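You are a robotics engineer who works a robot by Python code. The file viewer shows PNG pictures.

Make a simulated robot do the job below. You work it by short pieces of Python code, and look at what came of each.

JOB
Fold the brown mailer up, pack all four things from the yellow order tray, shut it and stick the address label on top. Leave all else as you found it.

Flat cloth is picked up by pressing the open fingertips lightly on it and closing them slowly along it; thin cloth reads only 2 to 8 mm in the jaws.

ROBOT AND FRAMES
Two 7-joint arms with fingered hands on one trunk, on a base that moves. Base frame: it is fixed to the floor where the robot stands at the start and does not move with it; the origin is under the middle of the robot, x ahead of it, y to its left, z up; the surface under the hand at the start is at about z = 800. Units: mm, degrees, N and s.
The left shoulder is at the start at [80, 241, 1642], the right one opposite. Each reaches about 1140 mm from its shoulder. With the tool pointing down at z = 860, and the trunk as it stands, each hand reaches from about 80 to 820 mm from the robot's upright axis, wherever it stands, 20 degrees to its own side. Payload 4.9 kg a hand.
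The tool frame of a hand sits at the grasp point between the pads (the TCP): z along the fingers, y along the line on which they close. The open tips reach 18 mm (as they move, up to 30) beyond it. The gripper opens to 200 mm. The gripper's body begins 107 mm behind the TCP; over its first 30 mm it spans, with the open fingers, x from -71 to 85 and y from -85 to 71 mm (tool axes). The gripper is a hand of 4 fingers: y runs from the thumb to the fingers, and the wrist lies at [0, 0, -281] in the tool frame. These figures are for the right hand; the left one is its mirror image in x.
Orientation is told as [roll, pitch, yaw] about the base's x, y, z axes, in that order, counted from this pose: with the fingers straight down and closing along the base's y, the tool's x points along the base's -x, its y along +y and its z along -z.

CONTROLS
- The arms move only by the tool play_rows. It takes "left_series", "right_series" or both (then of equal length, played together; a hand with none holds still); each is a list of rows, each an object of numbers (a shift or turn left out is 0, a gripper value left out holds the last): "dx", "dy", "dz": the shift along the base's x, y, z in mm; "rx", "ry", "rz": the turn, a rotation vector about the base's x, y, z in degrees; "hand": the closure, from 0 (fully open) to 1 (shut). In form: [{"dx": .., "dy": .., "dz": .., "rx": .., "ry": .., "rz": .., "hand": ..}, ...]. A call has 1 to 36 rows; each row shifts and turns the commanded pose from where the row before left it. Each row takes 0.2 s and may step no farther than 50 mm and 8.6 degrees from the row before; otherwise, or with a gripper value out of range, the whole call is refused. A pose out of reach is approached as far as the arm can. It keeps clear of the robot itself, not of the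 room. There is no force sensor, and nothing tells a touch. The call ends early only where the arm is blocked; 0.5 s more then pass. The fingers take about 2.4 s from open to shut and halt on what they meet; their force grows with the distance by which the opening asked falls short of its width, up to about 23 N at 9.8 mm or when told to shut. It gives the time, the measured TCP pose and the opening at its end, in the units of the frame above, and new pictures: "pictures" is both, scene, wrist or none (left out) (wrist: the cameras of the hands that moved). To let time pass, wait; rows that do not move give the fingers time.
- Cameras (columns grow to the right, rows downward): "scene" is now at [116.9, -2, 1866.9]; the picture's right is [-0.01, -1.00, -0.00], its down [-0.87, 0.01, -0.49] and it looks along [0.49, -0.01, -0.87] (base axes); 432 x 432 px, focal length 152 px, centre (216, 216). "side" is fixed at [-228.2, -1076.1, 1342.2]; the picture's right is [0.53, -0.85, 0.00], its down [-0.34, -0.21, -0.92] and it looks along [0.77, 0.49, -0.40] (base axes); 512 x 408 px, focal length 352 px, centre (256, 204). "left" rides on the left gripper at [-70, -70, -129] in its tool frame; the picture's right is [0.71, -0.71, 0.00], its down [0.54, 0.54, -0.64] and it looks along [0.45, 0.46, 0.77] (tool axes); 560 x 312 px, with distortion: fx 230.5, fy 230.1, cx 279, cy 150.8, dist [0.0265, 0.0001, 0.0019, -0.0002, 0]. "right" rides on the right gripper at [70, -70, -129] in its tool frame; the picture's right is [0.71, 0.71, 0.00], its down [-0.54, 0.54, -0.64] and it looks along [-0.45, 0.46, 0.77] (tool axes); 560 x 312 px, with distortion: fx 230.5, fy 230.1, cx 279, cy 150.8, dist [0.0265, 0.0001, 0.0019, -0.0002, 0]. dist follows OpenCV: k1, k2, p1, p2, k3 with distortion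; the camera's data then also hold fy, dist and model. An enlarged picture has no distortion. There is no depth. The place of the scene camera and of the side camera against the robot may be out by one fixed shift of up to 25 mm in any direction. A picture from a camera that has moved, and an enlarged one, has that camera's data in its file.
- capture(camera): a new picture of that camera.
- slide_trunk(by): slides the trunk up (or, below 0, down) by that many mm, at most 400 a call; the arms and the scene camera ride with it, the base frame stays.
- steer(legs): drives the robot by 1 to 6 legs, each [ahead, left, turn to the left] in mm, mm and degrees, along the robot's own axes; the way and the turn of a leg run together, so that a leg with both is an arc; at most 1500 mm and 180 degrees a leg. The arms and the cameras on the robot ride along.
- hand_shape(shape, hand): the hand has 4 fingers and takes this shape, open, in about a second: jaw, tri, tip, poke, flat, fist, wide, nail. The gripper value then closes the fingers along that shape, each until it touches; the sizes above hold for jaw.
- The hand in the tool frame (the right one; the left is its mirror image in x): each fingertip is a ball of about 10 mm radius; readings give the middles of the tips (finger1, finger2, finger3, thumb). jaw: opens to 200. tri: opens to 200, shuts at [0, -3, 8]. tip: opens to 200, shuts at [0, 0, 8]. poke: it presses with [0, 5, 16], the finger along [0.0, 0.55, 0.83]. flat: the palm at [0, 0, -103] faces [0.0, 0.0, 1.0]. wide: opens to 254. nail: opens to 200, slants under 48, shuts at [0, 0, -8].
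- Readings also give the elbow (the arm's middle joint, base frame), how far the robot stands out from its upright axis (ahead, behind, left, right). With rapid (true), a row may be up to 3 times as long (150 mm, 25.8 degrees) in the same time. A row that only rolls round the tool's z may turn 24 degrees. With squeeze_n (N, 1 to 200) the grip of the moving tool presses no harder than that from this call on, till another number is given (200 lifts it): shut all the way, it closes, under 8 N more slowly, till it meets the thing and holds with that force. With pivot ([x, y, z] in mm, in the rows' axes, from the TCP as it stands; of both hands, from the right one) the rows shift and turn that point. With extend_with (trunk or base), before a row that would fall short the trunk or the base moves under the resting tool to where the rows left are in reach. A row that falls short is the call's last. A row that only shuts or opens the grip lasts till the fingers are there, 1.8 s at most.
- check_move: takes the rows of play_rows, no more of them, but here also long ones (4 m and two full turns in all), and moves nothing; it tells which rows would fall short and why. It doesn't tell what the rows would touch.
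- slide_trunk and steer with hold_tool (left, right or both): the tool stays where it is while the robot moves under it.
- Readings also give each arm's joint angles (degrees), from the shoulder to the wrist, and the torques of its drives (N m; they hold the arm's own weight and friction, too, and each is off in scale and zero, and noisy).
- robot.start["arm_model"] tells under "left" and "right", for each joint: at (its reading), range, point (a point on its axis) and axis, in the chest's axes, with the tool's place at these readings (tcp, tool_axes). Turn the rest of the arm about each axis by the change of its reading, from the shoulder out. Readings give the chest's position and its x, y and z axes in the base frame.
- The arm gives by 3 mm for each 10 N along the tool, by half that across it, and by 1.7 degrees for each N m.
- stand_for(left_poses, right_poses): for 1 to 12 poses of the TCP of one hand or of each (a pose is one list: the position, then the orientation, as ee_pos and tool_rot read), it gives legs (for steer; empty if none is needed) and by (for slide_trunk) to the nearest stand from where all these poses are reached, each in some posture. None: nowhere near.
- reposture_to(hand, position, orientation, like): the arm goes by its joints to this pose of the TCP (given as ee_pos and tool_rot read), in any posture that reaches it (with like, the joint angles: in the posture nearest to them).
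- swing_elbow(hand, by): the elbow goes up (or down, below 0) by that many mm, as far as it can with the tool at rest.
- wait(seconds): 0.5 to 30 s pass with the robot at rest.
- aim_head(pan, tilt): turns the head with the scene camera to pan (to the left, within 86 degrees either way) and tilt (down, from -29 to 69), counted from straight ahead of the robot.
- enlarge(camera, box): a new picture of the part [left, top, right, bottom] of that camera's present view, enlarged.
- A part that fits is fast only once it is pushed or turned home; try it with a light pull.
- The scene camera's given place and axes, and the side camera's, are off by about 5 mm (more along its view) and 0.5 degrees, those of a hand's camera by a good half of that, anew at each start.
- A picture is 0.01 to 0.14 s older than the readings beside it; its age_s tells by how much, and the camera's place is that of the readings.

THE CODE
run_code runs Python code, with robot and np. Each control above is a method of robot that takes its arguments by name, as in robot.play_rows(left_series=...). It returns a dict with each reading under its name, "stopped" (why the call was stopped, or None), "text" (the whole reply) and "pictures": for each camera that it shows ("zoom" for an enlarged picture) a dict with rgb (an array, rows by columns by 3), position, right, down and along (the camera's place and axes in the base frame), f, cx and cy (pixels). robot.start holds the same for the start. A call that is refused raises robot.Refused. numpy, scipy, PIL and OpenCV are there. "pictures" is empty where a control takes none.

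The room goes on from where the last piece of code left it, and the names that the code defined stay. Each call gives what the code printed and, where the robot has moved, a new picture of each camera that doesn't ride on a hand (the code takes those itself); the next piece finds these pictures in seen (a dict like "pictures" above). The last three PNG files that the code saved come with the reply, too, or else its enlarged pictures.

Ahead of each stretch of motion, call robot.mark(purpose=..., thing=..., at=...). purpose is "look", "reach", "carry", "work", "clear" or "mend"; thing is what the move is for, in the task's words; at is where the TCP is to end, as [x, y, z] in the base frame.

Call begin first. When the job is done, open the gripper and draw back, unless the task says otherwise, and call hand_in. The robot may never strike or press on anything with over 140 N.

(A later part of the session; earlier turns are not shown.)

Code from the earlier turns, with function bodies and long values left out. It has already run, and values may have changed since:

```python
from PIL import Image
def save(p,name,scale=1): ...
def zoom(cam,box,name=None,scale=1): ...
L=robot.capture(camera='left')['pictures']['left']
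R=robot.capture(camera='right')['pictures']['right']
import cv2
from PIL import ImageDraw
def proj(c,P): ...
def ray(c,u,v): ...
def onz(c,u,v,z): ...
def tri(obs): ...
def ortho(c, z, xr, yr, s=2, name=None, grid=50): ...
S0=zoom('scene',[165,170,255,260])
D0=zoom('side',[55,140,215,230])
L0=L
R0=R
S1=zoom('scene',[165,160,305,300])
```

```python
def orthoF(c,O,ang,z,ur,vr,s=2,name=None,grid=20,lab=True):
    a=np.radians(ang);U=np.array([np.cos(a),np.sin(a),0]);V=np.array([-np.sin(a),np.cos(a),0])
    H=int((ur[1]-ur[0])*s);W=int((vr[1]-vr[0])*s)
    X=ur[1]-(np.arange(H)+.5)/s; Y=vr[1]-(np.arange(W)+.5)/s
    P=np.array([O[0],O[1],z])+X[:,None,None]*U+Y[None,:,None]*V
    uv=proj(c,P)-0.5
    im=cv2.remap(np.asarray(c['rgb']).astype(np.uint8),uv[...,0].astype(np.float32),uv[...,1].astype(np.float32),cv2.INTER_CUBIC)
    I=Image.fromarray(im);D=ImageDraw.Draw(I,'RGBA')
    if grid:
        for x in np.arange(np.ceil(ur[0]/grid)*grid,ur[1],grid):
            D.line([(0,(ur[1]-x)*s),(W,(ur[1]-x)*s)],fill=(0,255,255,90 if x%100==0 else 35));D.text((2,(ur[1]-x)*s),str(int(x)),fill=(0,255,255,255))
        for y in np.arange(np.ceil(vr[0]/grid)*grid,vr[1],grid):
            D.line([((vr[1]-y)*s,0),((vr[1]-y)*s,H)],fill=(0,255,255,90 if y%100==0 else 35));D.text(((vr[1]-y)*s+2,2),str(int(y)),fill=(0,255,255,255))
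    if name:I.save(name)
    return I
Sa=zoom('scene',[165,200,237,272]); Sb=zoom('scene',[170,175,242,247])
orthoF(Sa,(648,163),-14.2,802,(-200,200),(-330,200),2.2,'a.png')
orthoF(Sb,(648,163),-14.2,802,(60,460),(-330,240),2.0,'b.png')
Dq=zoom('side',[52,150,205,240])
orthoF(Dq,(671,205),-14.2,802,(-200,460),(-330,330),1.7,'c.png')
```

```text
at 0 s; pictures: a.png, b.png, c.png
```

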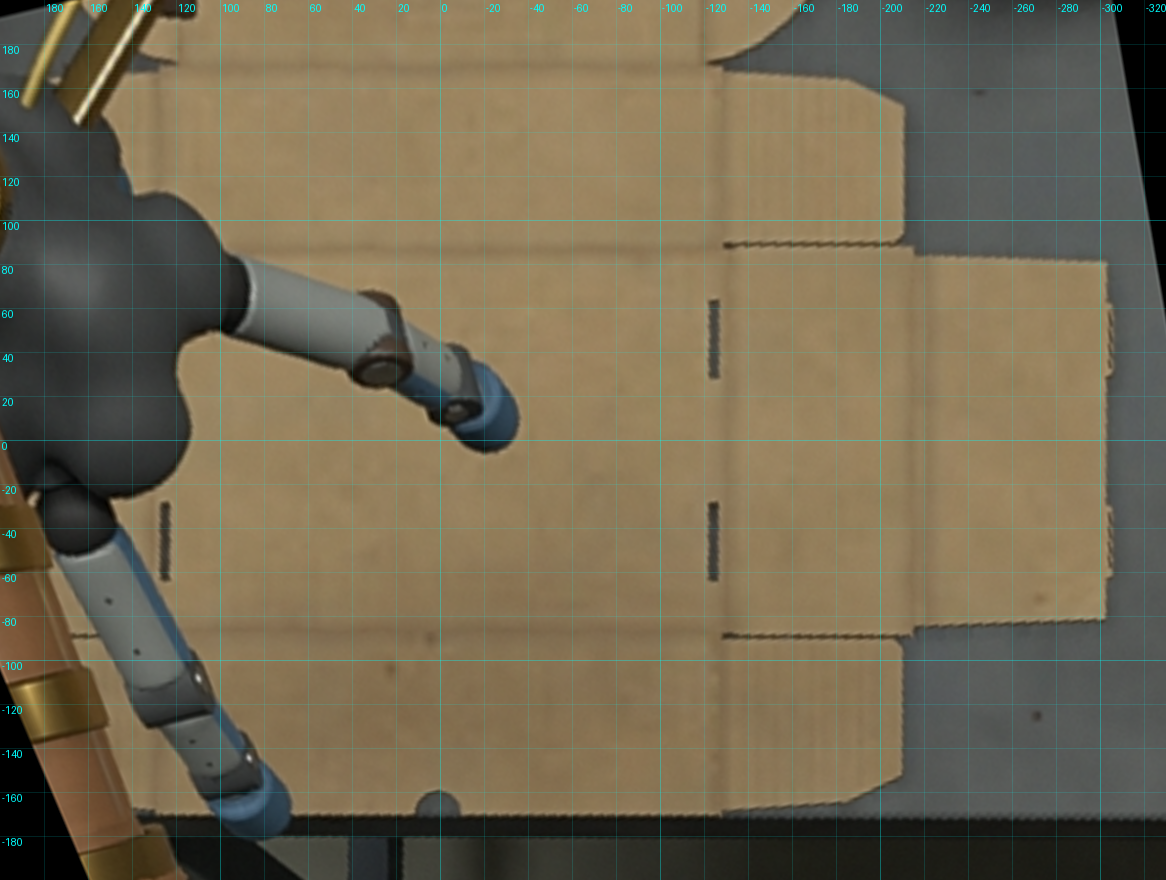

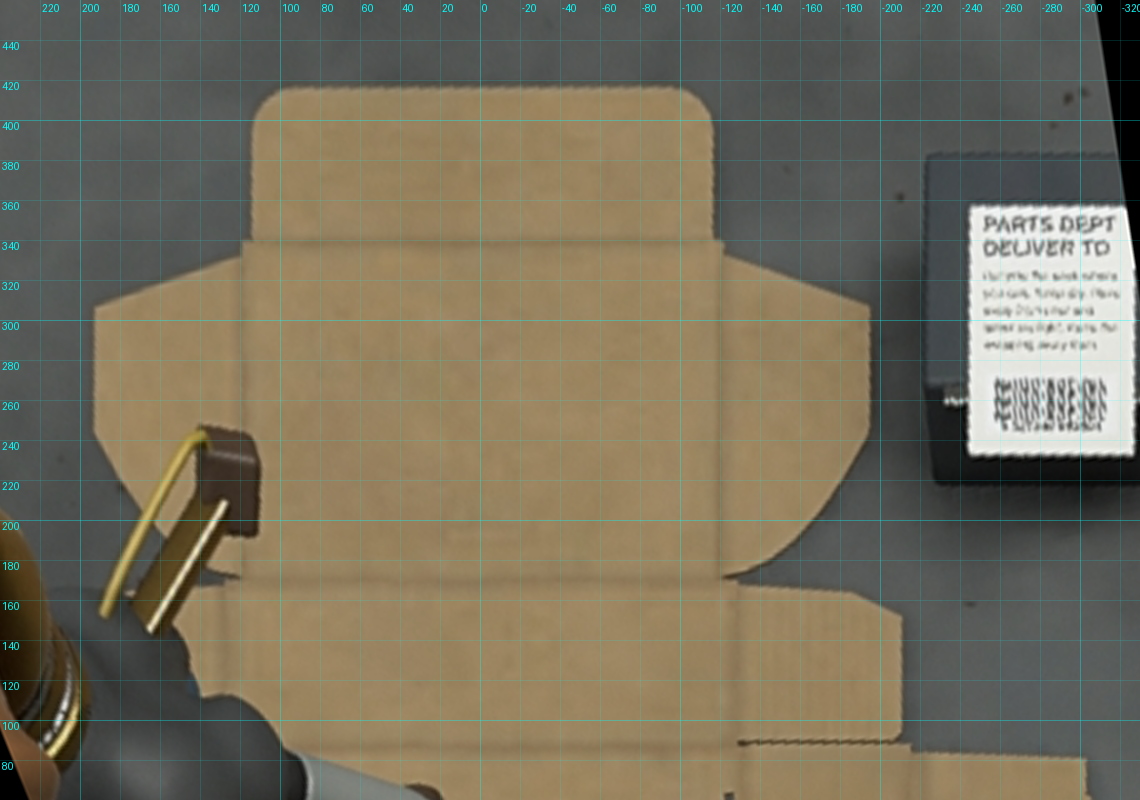

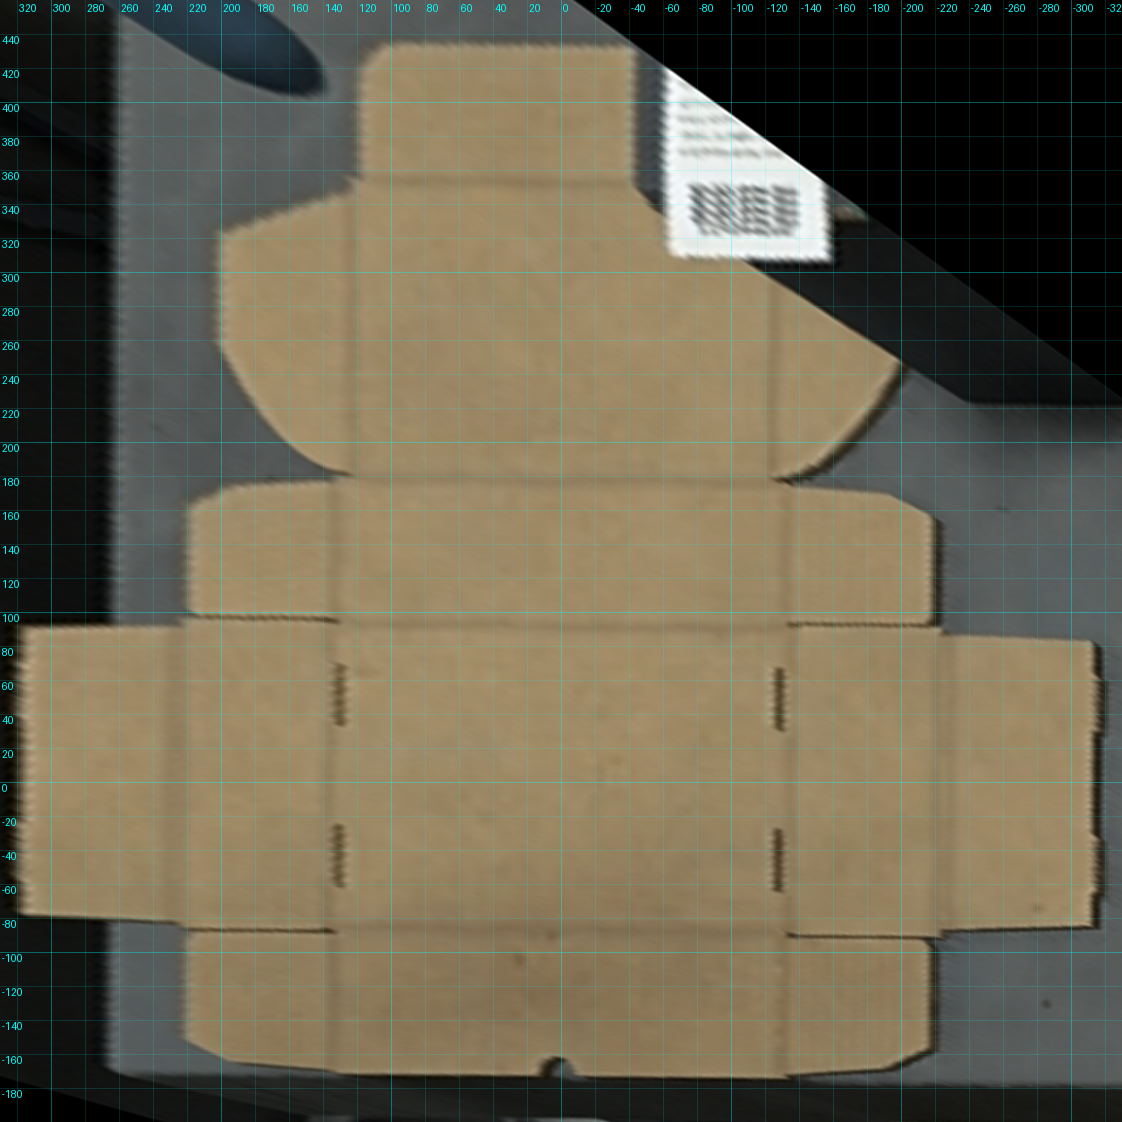

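```python
Dh=zoom('side',[120,60,270,180],'a.png',2)
zoom('side',[165,110,250,178],'b.png',2)
zoom('right',[140,170,420,312],'c.png',2)
```

```text
at 0 s; pictures: a.png, b.png, c.png
```

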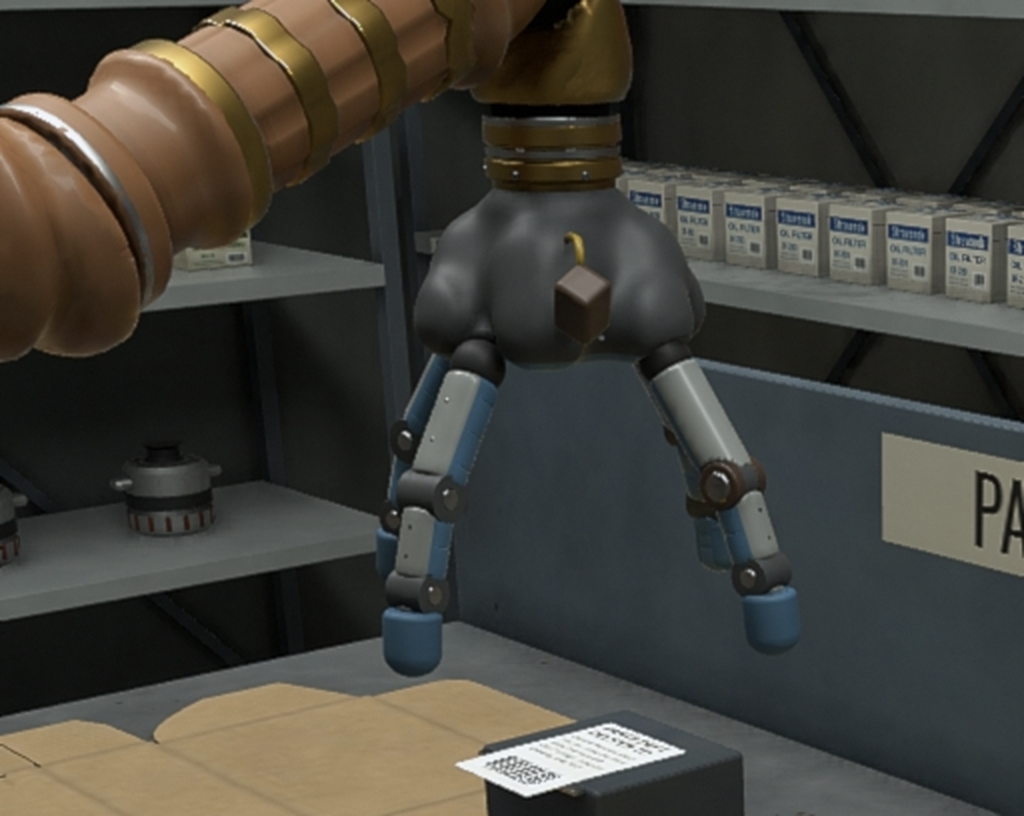

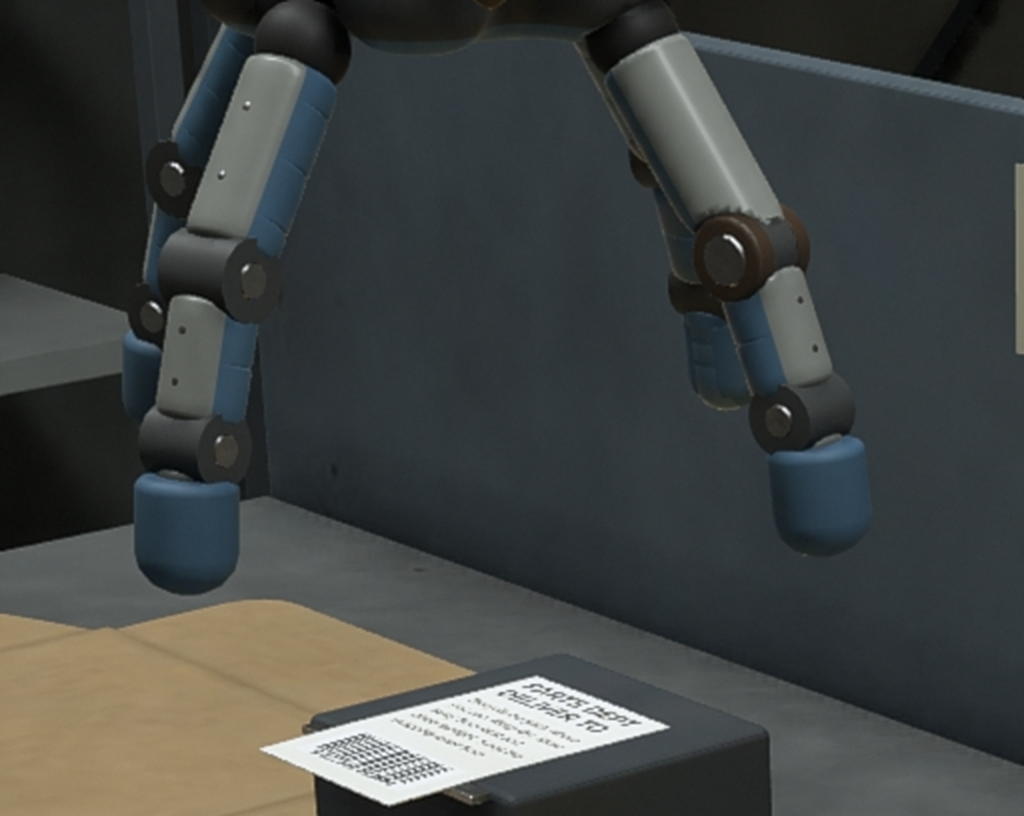

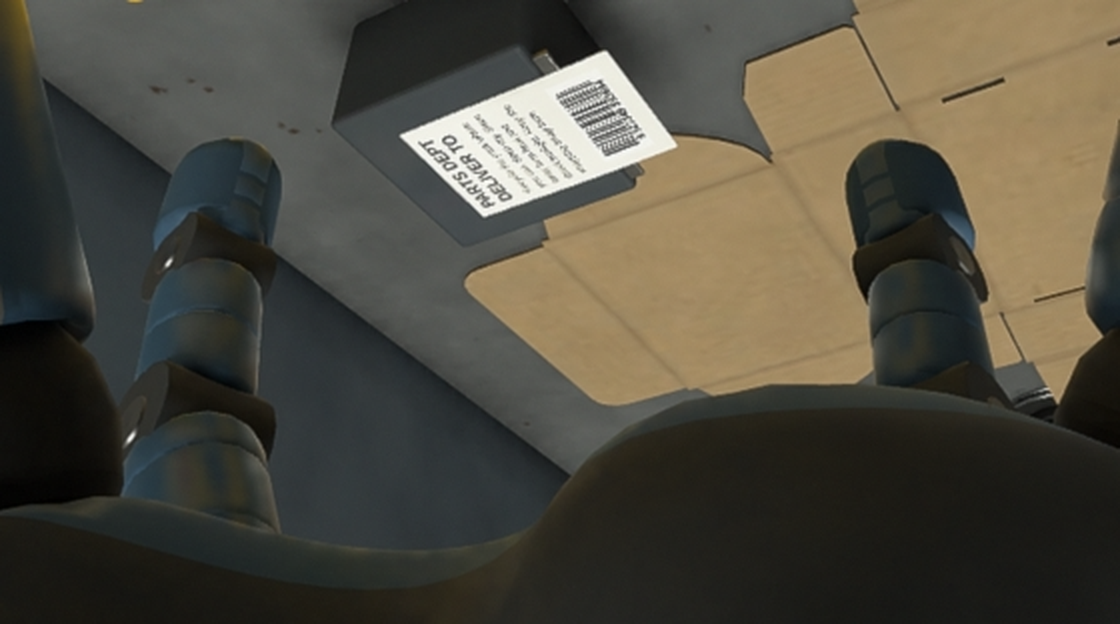

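```python
Lz=zoom('left',[10,0,330,178]); Rz=zoom('right',[240,80,460,262])
orthoF(Lz,(657,165),-14.2,802,(-200,120),(-140,330),2.4,'a.png')
orthoF(Rz,(657,165),-14.2,802,(-110,440),(-330,200),2.0,'b.png')
Sf=zoom('scene',[160,170,300,310],'c.png',2.5)
from scipy.spatial.transform import Rotation as Rot
R0T=np.diag([-1.,1,-1])
def toolR(rot): return Rot.from_euler('xyz',rot,degrees=True).as_matrix()@R0T
def tips(r,h): return np.array(r[h+'_ee_pos'])+np.array(r[h+'_fingertips'])@toolR(r[h+'_tool_rot']).T
print(tips(robot.start,'left'),tips(robot.start,'right'))
print(proj(Dh,tips(robot.start,'right'))*2, proj(Sf,tips(robot.start,'right'))*2.5, proj(Sf,tips(robot.start,'left'))*2.5)
```

```text
[[ 653.9  220.3 1033.3]
 [ 543.7  330.5 1033.6]
 [ 433.9  219.1 1032.8]
 [ 544.   109.9 1033.7]] [[ 522.1 -349.  1038.3]
 [ 631.8 -240.4 1038.3]
 [ 740.8 -349.  1038.1]
 [ 631.4 -458.3 1039.3]]
[[442.33806721 680.43458465]
 [431.69470698 593.87472069]
 [736.78125563 577.33636919]
 [787.33727194 656.82553481]] [[866.40281517 421.69680974]
 [710.66689999 305.05099409]
 [817.7053793  198.7334209 ]
 [971.92703256 301.95921527]] [[161.23302044 291.95695915]
 [  8.70654198 409.81576938]
 [133.26120612 538.95577421]
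 [285.6206501  406.25316866]]
at 0 s; pictures: a.png, b.png, c.png
```

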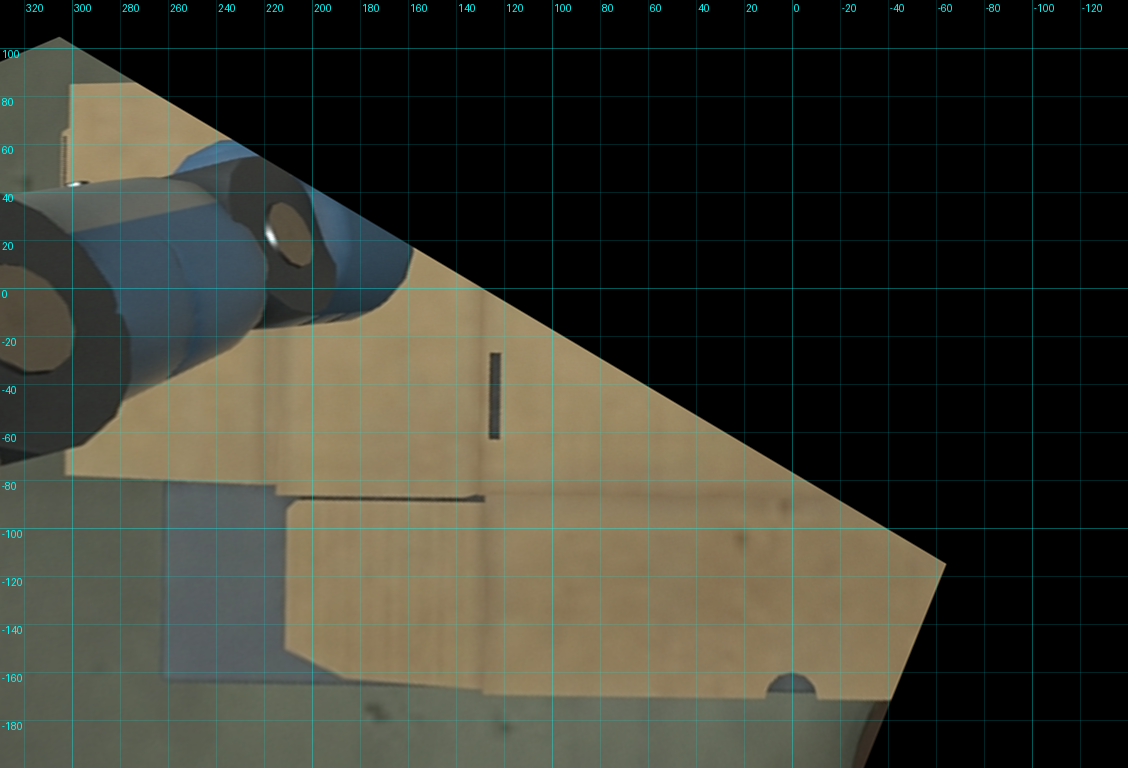

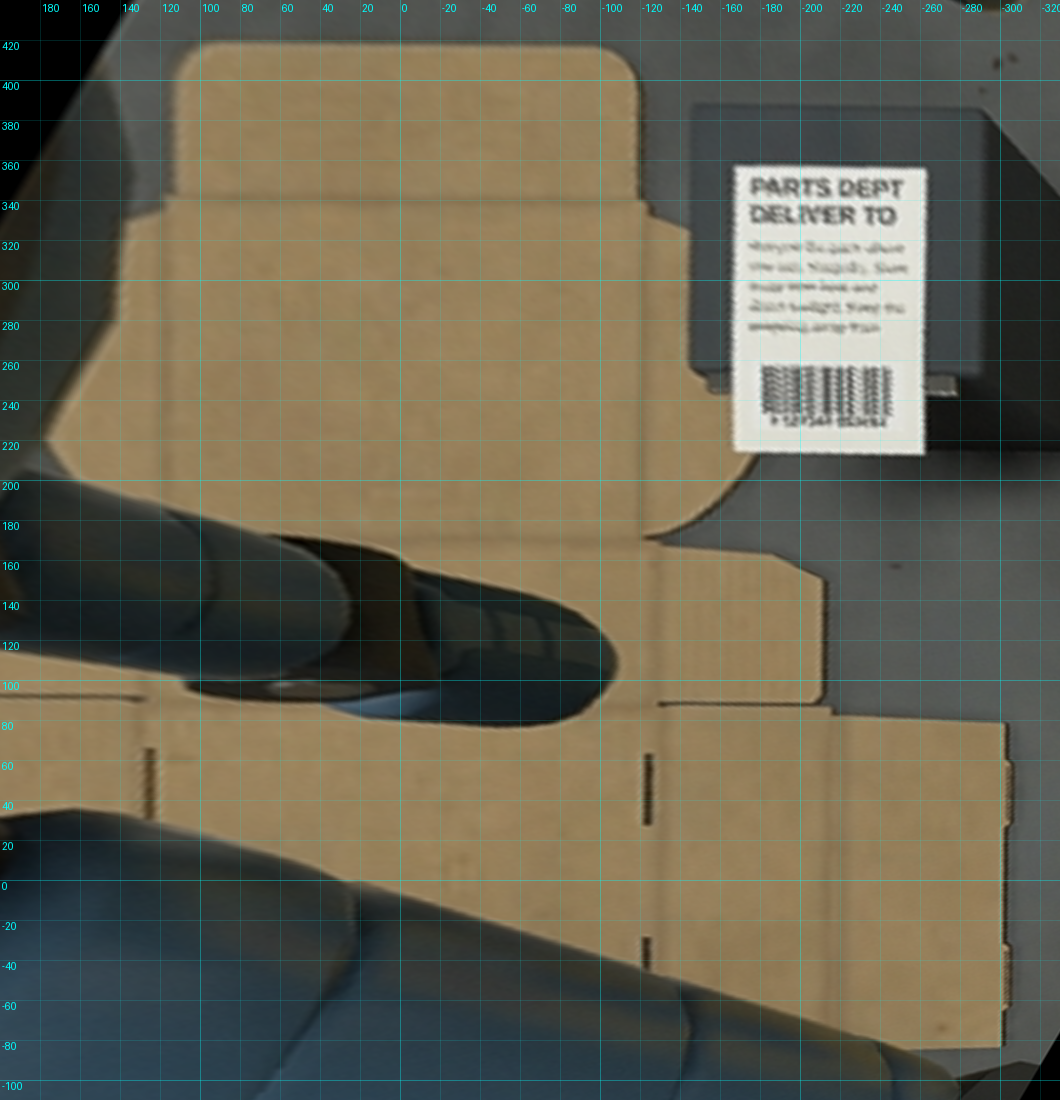

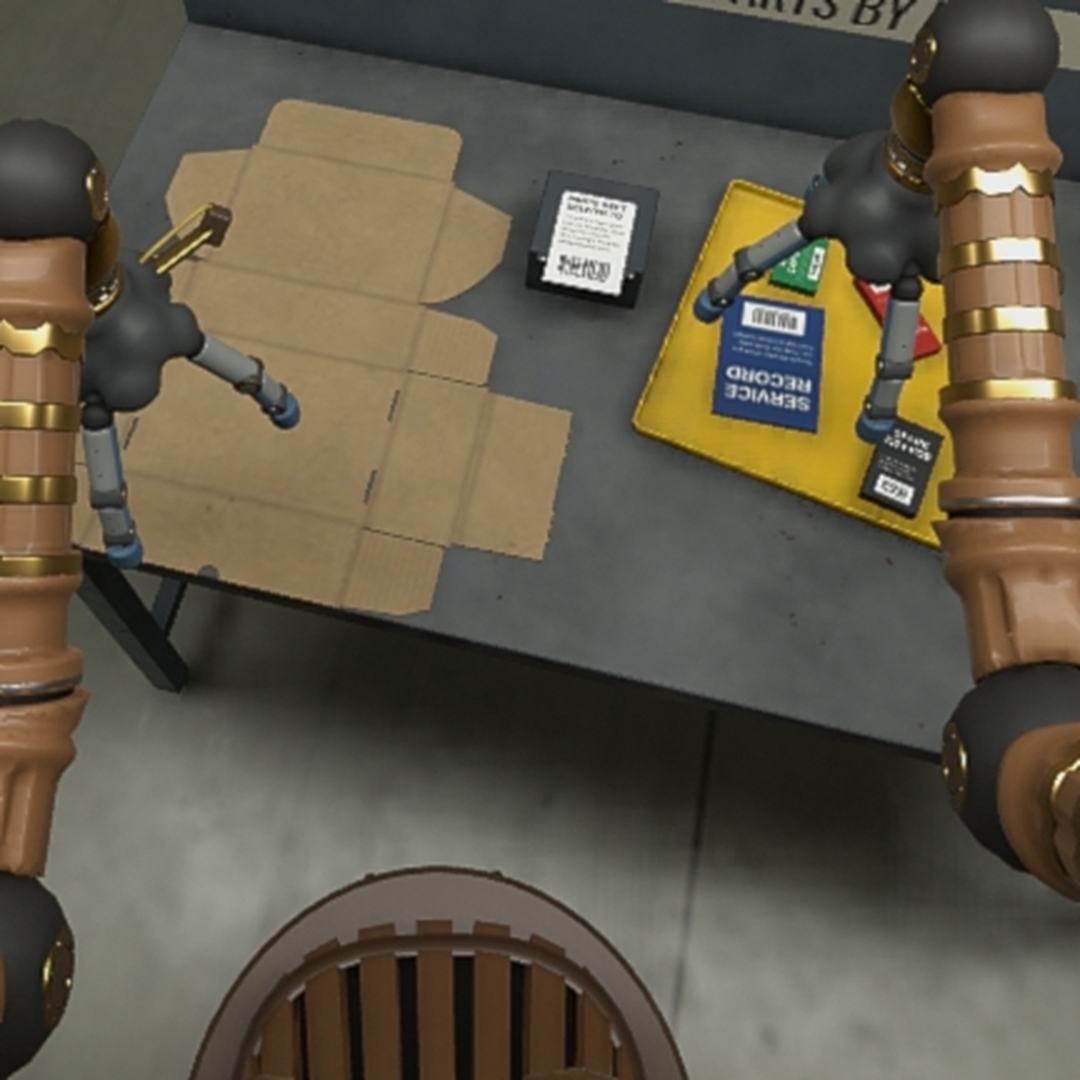

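```python
from scipy.optimize import least_squares
def o2w(O,ang,z,top,left,s,px,py):
    a=np.radians(ang);U=np.array([np.cos(a),np.sin(a),0]);V=np.array([-np.sin(a),np.cos(a),0])
    return np.array([O[0],O[1],z])+(top-py/s)*U+(left-px/s)*V
obs=[] # (camname,cam,uv,model pt)
def add(n,c,par,lst):
    for (px,py),m in lst: obs.append((n,c,proj(c,o2w(*par,px,py)),np.array(m,float)))
add('scene',Sa,((648,163),-14.2,802,200,200,2.2),[((713.5,541.5),(-46,-124.3)),((714,339),(46,-124.3)),((165,541.5),(-46,124.3)),((1106,263),(81,-302)),((1105,619),(-81,-302)),((438,815),(-170.5,0))])
add('scene',Sb,((648,163),-14.2,802,460,240,2.0),[((94,308),(306.5,194)),((870,306),(306.5,-194)),((243,241),(339.5,120)),((723,241),(339.5,-120))])
add('side',Dq,((671,205),-14.2,802,460,330,1.7),[((339,696),(46,124.3)),((338,856),(-46,124.3)),((779,700),(46,-124.3)),((777,861),(-46,-124.3)),((1094,642),(81,-302)),((1092,926),(-81,-302)),((20,913),(-81,302)),((22,628),(81,302)),((218,234),(306.5,194))])
add('left',Lz,((657,165),-14.2,802,120,330,2.4),[((495,396),(-46,124.3)),((65,475),(-81,302)),((70,84),(81,302)),((791,698),(-170.5,0))])
add('right',Rz,((657,165),-14.2,802,440,200,2.0),[((648,790),(46,-124.3)),((150,784),(46,124.3)),((1004,723),(81,-302)),((1002,1046),(-81,-302)),((645,202),(339.5,-120)),((164,196),(339.5,120))])
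tr=tips(robot.start,'right');tl=tips(robot.start,'left')
tobs=[('side',Dh,np.array([412,648])/2,tr[0]),('side',Dh,np.array([773,627])/2,tr[3]),('side',Dh,np.array([716,545])/2,tr[2]),
      ('scene',Sf,np.array([873,429])/2.5,tr[0]),('scene',Sf,np.array([708,309])/2.5,tr[1]),('scene',Sf,np.array([125,552])/2.5,tl[2]),('scene',Sf,np.array([286,414])/2.5,tl[3])]
names=['scene','side','left','right']
def corr(c,p):
    d=dict(c);Rm=Rot.from_rotvec(np.radians(p[3:])).as_matrix()
    d['position']=np.asarray(c['position'])+p[:3]
    for k in('right','down','along'): d[k]=Rm@np.asarray(c[k])
    return d
def res(x):
    O=x[:2];a=np.radians(x[2]);z=x[3];sc=x[4];U=np.array([np.cos(a),np.sin(a),0]);V=np.array([-np.sin(a),np.cos(a),0])
    P={n:x[5+6*i:11+6*i] for i,n in enumerate(names)};r=[]
    for n,c,uv,m in obs:
        W=np.array([O[0],O[1],z])+sc*(m[0]*U+m[1]*V);cc=corr(c,P[n]);o,d=ray(cc,*uv);r+=list(np.cross(W-o,d)/0.6)
    for n,c,uv,W in tobs:
        cc=corr(c,P[n]);o,d=ray(cc,*uv);r+=list(np.cross(W-o,d)/2)
    for n in names:
        r+=list(P[n][:3]/(15 if n in('scene','side') else 2))+list(P[n][3:]/(0.4 if n in('scene','side') else .25))
    r.append((z-803)/4)
    return np.array(r)
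x0=np.r_[657,165,-14.7,802,1,np.zeros(24)]
s=least_squares(res,x0);x=s.x;print(x[:5].round(3),x[5:].reshape(4,6).round(2),np.abs(s.fun).max(),np.sqrt(np.diag(np.linalg.inv(s.jac.T@s.jac)))[:5])
CORR={n:x[5+6*i:11+6*i] for i,n in enumerate(names)}
```

```text
[657.477 161.298 -14.735 801.869   0.997] [[  7.13  -1.94  -8.44   0.23  -0.22  -0.35]
 [ 15.67   2.59 -14.53  -0.16   0.09  -0.03]
 [  0.82  -0.94  -1.7   -0.21  -0.04   0.1 ]
 [  0.66  -1.69  -0.54  -0.09   0.04   0.04]] 1.317473786386548 [1.18454297 1.31955996 0.12002496 1.265602   0.00277429]
at 0 s; pictures: none, as the robot has not moved
```

```python
robot.mark(purpose='reach',thing='brown mailer',at=[657,161,810])
r=robot.hand_shape(shape='poke',hand='right')
r=robot.hand_shape(shape='poke',hand='left')
print(r['text'])
def cz(cam,box,name=None,scale=2):
    z=zoom(cam,box,name,scale)
    return corr(z,CORR[cam]) if cam in('scene','side') else z
Dh=cz('side',[140,60,270,164],'a.png',2)
Sf=cz('scene',[150,170,300,260],'b.png',2.5)
R=robot.capture(camera='right')['pictures']['right']; save(R,'c.png',2)
```

```text
t: 3.2
left_ee_pos: [544.1, 219.7, 1041.8]
left_tool_rot: [0.1, 0.0, 0.0]
left_gripper_width: 0.0
left_shape: poke
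left_fingertips: [[-33.4, -0.4, -36.8], [-0.2, 30.7, -35.1], [33.0, 0.8, -36.5], [-0.5, 5.2, 6.2]]
left_joint angles: [-4.3, 3.2, 2.0, 110.5, -0.2, -113.7, 92.3]
left_joint torques: [1.9, 10.93, 0.73, 9.87, 0.0, 0.38, 0.3]
left_elbow: [147.0, 235.3, 1194.8]
right_ee_pos: [631.9, -348.6, 1046.5]
right_tool_rot: [0.1, 0.0, 0.0]
right_gripper_width: 0.2
right_shape: poke
right_fingertips: [[34.2, 0.1, -39.0], [0.3, 34.5, -38.3], [-33.9, -0.4, -37.8], [0.1, 0.1, 7.7]]
right_joint angles: [37.4, 17.6, -32.9, 95.5, 10.1, -110.0, -92.2]
right_joint torques: [-1.1, 21.44, 0.21, 12.53, 0.39, -0.01, -0.16]
right_elbow: [229.3, -325.8, 1226.4]
trunk travel left (down, up): [-660.0, 180.0]
robot x, y, heading: [-2.0, -3.1, 0.0]
stands out: [740.0, 300.0, 325.0, 442.0]
chest position: [5.7, -1.2, 1641.8]
chest axes: [[1.0, 0.0, -0.0034], [0.0, 1.0, 0.0005], [0.0034, -0.0005, 1.0]]
head pan, tilt: [-0.7, 60.2]
at 3 s; pictures: scene, side, a.png, b.png, c.png
```

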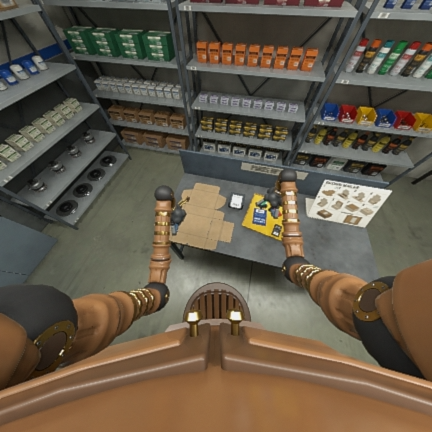

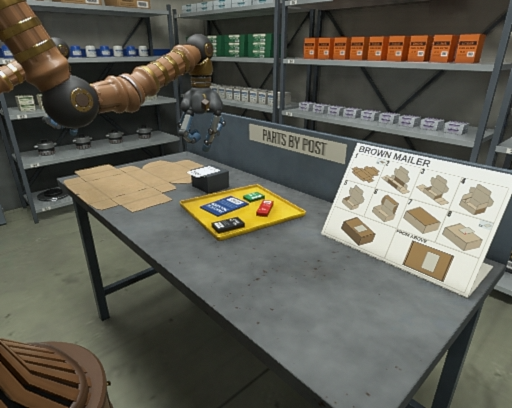

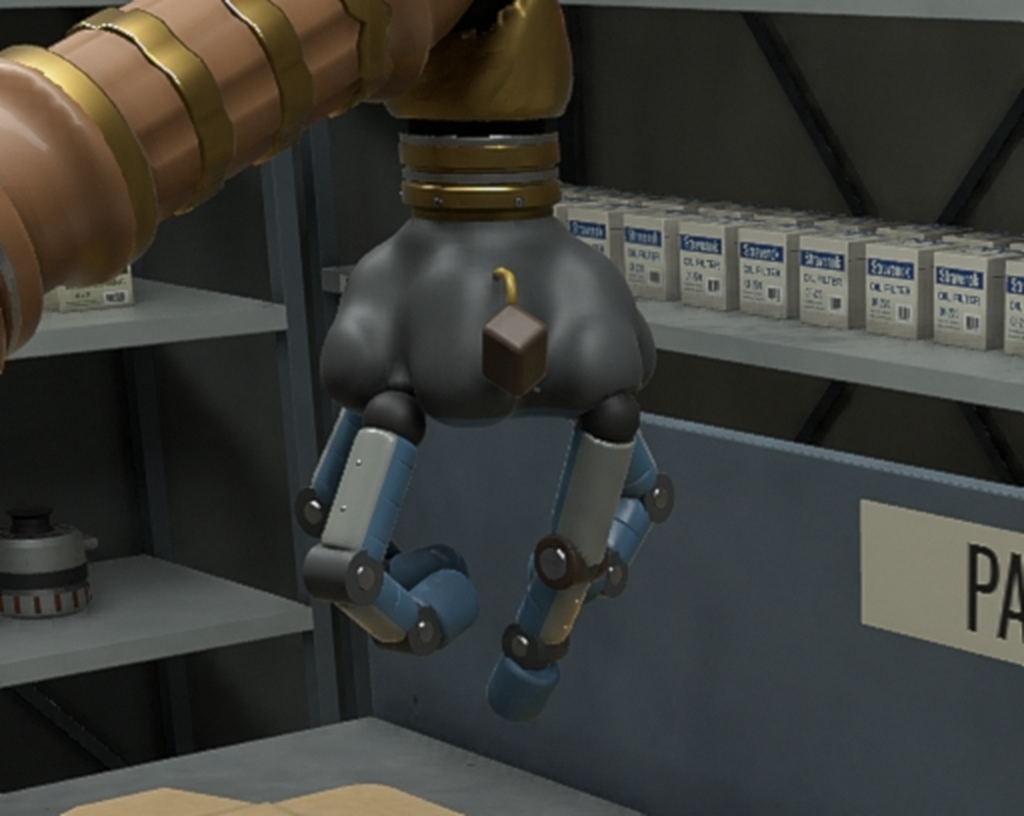

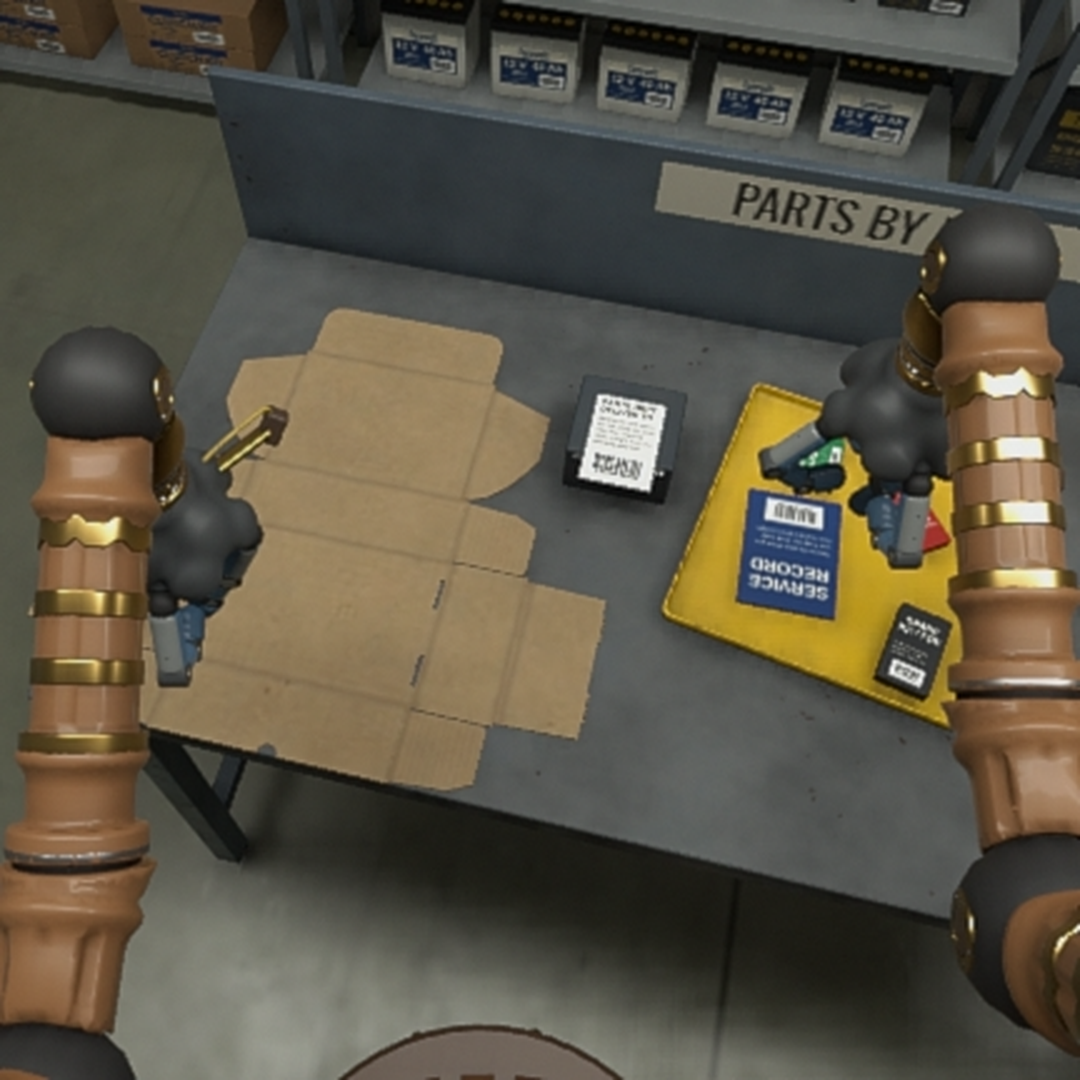

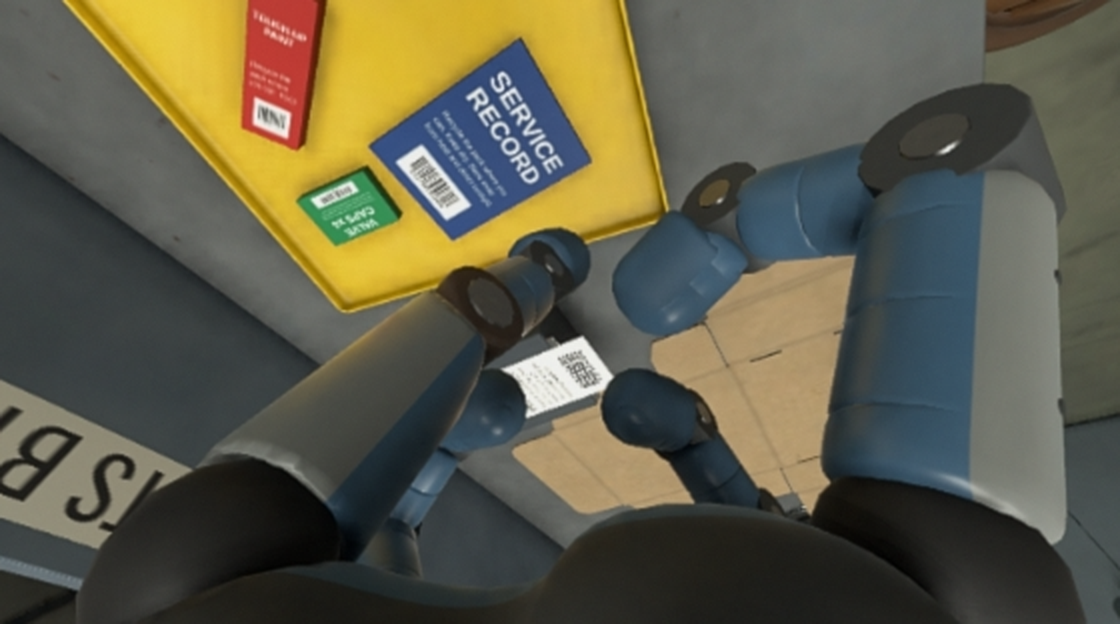

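```python
def onplane(c,u,v,P0,n):
    o,d=ray(c,u,v); return o+d*np.dot(np.asarray(P0)-o,n)/np.dot(d,n)
P=np.array(r['right_ee_pos']);Rm=toolR(r['right_tool_rot'])
for q in [(393,420),(345,572),(410,632),(447,605)]: print('f1',((onplane(Dh,q[0]/2,q[1]/2,P,Rm[:,1])-P)@Rm).round(0))
for q in [(608,420),(572,562),(530,647),(522,690)]: print('th',((onplane(Dh,q[0]/2,q[1]/2,P,Rm[:,0])-P)@Rm).round(0))
AM=robot.start['arm_model']
def fk(h,q):
    m=AM[h];Rr=np.eye(3);t=np.zeros(3);pts=[]
    for i in range(7):
        p=np.array(m['point'][i]);a=np.array(m['axis'][i]);a=a/np.linalg.norm(a)
        pts.append(Rr@p+t)
        Ri=Rot.from_rotvec(a*np.radians(q[i]-m['at'][i])).as_matrix()
        t=Rr@(p-Ri@p)+t;Rr=Rr@Ri
    return Rr@np.array(m['tcp'])+t, Rr@np.array(m['tool_axes']).T, pts
def ik(h,P,Rt,chest,head,q0,w=0.002):
    C=Rot.from_euler('z',head,degrees=True).as_matrix()
    Pl=C.T@(np.asarray(P)-chest);Rl=C.T@Rt
    rg=np.array(AM[h]['range']);q0=np.clip(q0,rg[:,0]+3.01,rg[:,1]-3.01)
    def f(q):
        p,Rq,_=fk(h,q)
        return np.r_[p-Pl,np.degrees(Rot.from_matrix(Rq@Rl.T).as_rotvec())*3,w*(q-q0)*10]
    s=least_squares(f,q0,bounds=(rg[:,0]+3,rg[:,1]-3),max_nfev=60)
    return s.x,np.linalg.norm(s.fun[:6])
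print(fk('left',r['left_joint angles'])[:2])
print(robot.check_move(right_series=[{'dz':-100}])['text'])
```

```text
f1 [  58.   -0. -107.]
f1 [ 90.   0. -55.]
f1 [ 57.   0. -26.]
f1 [ 35.   0. -32.]
th [   0.  -56. -104.]
th [  0. -35. -47.]
th [  0. -11. -10.]
th [ 0. -6.  9.]
(array([ 536.92838597,  222.66215226, -595.04548041]), array([[-1.00001010e+00, -1.18841566e-03,  3.29879757e-03],
       [-1.18341330e-03,  9.99999204e-01,  6.60166107e-04],
       [-3.29957680e-03,  6.56238210e-04, -1.00001071e+00]]))
every row is in reach
right fingertips at the last pose, as now bent (base frame): [[597.0, -348.0, 985.0], [631.0, -314.0, 986.0], [665.0, -348.0, 985.0], [631.0, -348.0, 939.0]]
at 3 s; pictures: scene, side
```

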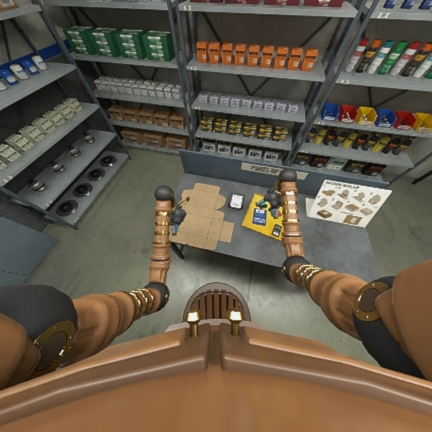

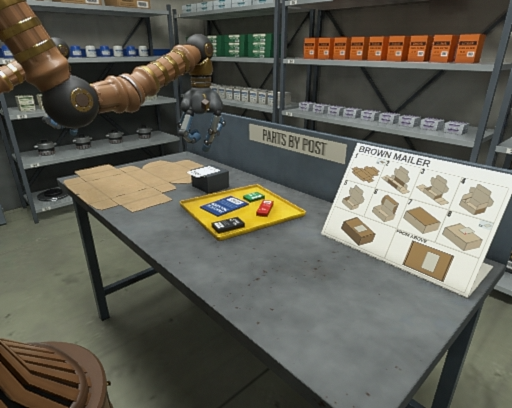

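```python
Sc=corr(seen['scene'],CORR['scene'])
ortho(Sc,0,(-400,2200),(-800,2200),0.36,'a.png',grid=200)
TO=np.array([657.5,161.4,0]);TA=-14.74
def axes(ang):
    a=np.radians(ang);return np.array([[np.cos(a),-np.sin(a),0],[np.sin(a),np.cos(a),0],[0,0,1]])
TM=axes(TA)
def T2W(p): return TO+TM@np.asarray(p,float)
def W2T(p): return (np.asarray(p,float)-TO)@TM
def dirR(az,tilt,roll=0):
    # tool z: tilted by 'tilt' from straight down toward azimuth az (deg, 0=+u, 90=+v); roll about vertical first
    a=np.radians(az);ax=np.array([np.sin(a),-np.cos(a),0])
    return Rot.from_rotvec(ax*np.radians(tilt)).as_matrix()@axes(roll)@R0T
print(dirR(0,45)[:,2],dirR(-90,70)[:,2])
B=np.array([-112,167,802.])
qL=np.array(r['left_joint angles']);qR=np.array(r['right_joint angles'])
for stand in [(-620,200),(-640,260),(-600,260)]:
  for drop in (250,350):
    ch=np.array([stand[0]+7,stand[1],1642-drop]);print(stand,drop)
    for h,p,a in [('left',(190,105,-25),(-90,72,45)),('left',(110,100,110),(-90,72,45)),('left',(40,100,110),(-90,72,45)),('left',(-145,40,-30),(-45,70,45)),('left',(0,280,-30),(-90,70,45)),('left',(0,70,110),(-90,10,45)),('right',(-10,-10,10),(20,45,45)),('right',(10,-50,10),(90,40,45)),('right',(-75,-260,-30),(35,70,45)),('right',(115,-190,50),(90,55,45))]:
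        q,e=ik(h,B+p,dirR(*a),ch,0,qL if h=='left' else qR);print(' ',h,p,a,q.round(0),round(e,1))
```

```text
[ 0.70710678  0.         -0.70710678] [ 5.75395780e-17 -9.39692621e-01 -3.42020143e-01]
(-620, 200) 250
  left (190, 105, -25) (-90, 72, 45) [  -8.   29.   35.   49.   50. -101.  114.] 0.0
  left (110, 100, 110) (-90, 72, 45) [  -6.   12.   19.   89.   70. -106.  141.] 0.0
  left (40, 100, 110) (-90, 72, 45) [   1.    3.   11.  100.   74. -105.  144.] 0.0
  left (-145, 40, -30) (-45, 70, 45) [ 37. -49. -13. 115.  68. -64.  74.] 0.0
  left (0, 280, -30) (-90, 70, 45) [  69.    9.  -43.   76.   72. -112.  119.] 0.1
  left (0, 70, 110) (-90, 10, 45) [  54.   11.  -78.  125.   24. -112.  169.] 31.1
  right (-10, -10, 10) (20, 45, 45) [   9.  -29.  -24.  126.   -3.  -55. -126.] 0.0
  right (10, -50, 10) (90, 40, 45) [  37.   -2.  -33.  109.   41. -106. -127.] 0.0
  right (-75, -260, -30) (35, 70, 45) [ -48.  -54.   32.  115.   90.  -15. -169.] 27.9
  right (115, -190, 50) (90, 55, 45) [  38.   17.  -21.   84.   63. -109. -135.] 0.0
(-620, 200) 350
  left (190, 105, -25) (-90, 72, 45) [ -11.   25.   31.   69.   59. -107.  130.] 0.0
  left (110, 100, 110) (-90, 72, 45) [  -7.   15.   20.  100.   73. -110.  154.] 0.0
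  left (40, 100, 110) (-90, 72, 45) [  -1.    6.   13.  111.   77. -109.  158.] 0.0
  left (-145, 40, -30) (-45, 70, 45) [ 27. -52. -13. 130.  63. -61.  89.] 0.0
  left (0, 280, -30) (-90, 70, 45) [ -83.  -23.   94.   92.   93. -100.  135.] 0.0
  left (0, 70, 110) (-90, 10, 45) [  53.   14.  -73.  135.   32. -112.  169.] 67.4
  right (-10, -10, 10) (20, 45, 45) [  10.  -26.  -29.  138.   -6.  -70. -124.] 0.0
  right (10, -50, 10) (90, 40, 45) [  60.    5.  -60.  119.   49. -112. -112.] 0.0
  right (-75, -260, -30) (35, 70, 45) [ -34.  -52.   36.  125.   90.  -31. -169.] 11.0
  right (115, -190, 50) (90, 55, 45) [  45.   21.  -31.   94.   72. -112. -122.] 0.0
(-640, 260) 250
  left (190, 105, -25) (-90, 72, 45) [-12.  32.  35.  44.  50. -96. 114.] 0.0
  left (110, 100, 110) (-90, 72, 45) [ -11.   14.   18.   87.   69. -100.  142.] 0.0
  left (40, 100, 110) (-90, 72, 45) [ -4.   4.   9.  98.  73. -98. 146.] 0.0
  left (-145, 40, -30) (-45, 70, 45) [ 33. -47. -20. 112.  65. -53.  77.] 0.0
  left (0, 280, -30) (-90, 70, 45) [  17.    6.    9.   78.   65. -112.  120.] 0.0
  left (0, 70, 110) (-90, 10, 45) [   6.    9.  -33.  119.   17. -112.  169.] 30.4
  right (-10, -10, 10) (20, 45, 45) [  14.  -28.  -19.  127.    7.  -58. -137.] 0.0
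  right (10, -50, 10) (90, 40, 45) [  40.    2.  -31.  105.   43. -109. -131.] 0.0
  right (-75, -260, -30) (35, 70, 45) [ -42.  -49.   41.  111.   90.  -30. -169.] 33.9
  right (115, -190, 50) (90, 55, 45) [  38.   23.  -18.   76.   62. -111. -141.] 0.0
(-640, 260) 350
  left (190, 105, -25) (-90, 72, 45) [ -16.   27.   31.   66.   58. -102.  130.] 0.0
  left (110, 100, 110) (-90, 72, 45) [ -12.   16.   19.   97.   71. -104.  155.] 0.0
  left (40, 100, 110) (-90, 72, 45) [  -6.    7.   11.  109.   74. -102.  159.] 0.0
  left (-145, 40, -30) (-45, 70, 45) [ 19. -49. -21. 128.  55. -47.  97.] 0.0
  left (0, 280, -30) (-90, 70, 45) [  67.    6.  -46.   93.   76. -112.  136.] 0.1
  left (0, 70, 110) (-90, 10, 45) [  13.   10.  -38.  130.   22. -112.  169.] 67.3
  right (-10, -10, 10) (20, 45, 45) [  17.  -25.  -23.  139.    4.  -73. -134.] 0.0
  right (10, -50, 10) (90, 40, 45) [  65.   11.  -61.  115.   55. -112. -114.] 0.0
  right (-75, -260, -30) (35, 70, 45) [ -29.  -44.   46.  120.   90.  -47. -169.] 14.8
  right (115, -190, 50) (90, 55, 45) [  49.   28.  -34.   86.   75. -112. -126.] 0.0
(-600, 260) 250
  left (190, 105, -25) (-90, 72, 45) [-14.  23.  30.  56.  58. -96. 119.] 0.0
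  left (110, 100, 110) (-90, 72, 45) [ -7.   8.  12.  93.  71. -99. 145.] 0.0
  left (40, 100, 110) (-90, 72, 45) [ -0.  -1.   5. 104.  73. -98. 146.] 0.0
  left (-145, 40, -30) (-45, 70, 45) [ 37. -53. -17. 114.  67. -58.  70.] 0.0
  left (0, 280, -30) (-90, 70, 45) [ -73.   -9.   91.   84.   76. -105.  123.] 0.1
  left (0, 70, 110) (-90, 10, 45) [  15.    3.  -43.  125.   14. -112.  169.] 33.3
  right (-10, -10, 10) (20, 45, 45) [  10.  -33.  -16.  130.    7.  -55. -137.] 0.0
  right (10, -50, 10) (90, 40, 45) [  41.   -4.  -28.  110.   41. -112. -134.] 0.0
  right (-75, -260, -30) (35, 70, 45) [ -40.  -54.   37.  114.   90.  -27. -169.] 39.1
  right (115, -190, 50) (90, 55, 45) [  49.   19.  -29.   83.   65. -112. -138.] 0.0
(-600, 260) 350
  left (190, 105, -25) (-90, 72, 45) [ -14.   20.   25.   74.   64. -100.  134.] 0.0
  left (110, 100, 110) (-90, 72, 45) [  -8.   11.   14.  104.   73. -103.  157.] 0.0
  left (40, 100, 110) (-90, 72, 45) [  -3.    2.    7.  115.   75. -102.  160.] 0.0
  left (-145, 40, -30) (-45, 70, 45) [ 22. -55. -19. 129.  59. -50.  89.] 0.0
  left (0, 280, -30) (-90, 70, 45) [ -66.   -6.   87.   99.   78. -112.  136.] 0.1
  left (0, 70, 110) (-90, 10, 45) [  19.    4.  -46.  136.   17. -112.  169.] 70.4
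  right (-10, -10, 10) (20, 45, 45) [  12.  -31.  -20.  142.    3.  -70. -134.] 0.0
  right (10, -50, 10) (90, 40, 45) [ -88.  -16.   89.  120.   60. -107. -110.] 0.1
  right (-75, -260, -30) (35, 70, 45) [ -25.  -48.   43.  123.   90.  -48. -169.] 21.1
  right (115, -190, 50) (90, 55, 45) [  60.   25.  -43.   93.   78. -112. -124.] 0.0
at 3 s; pictures: a.png
```

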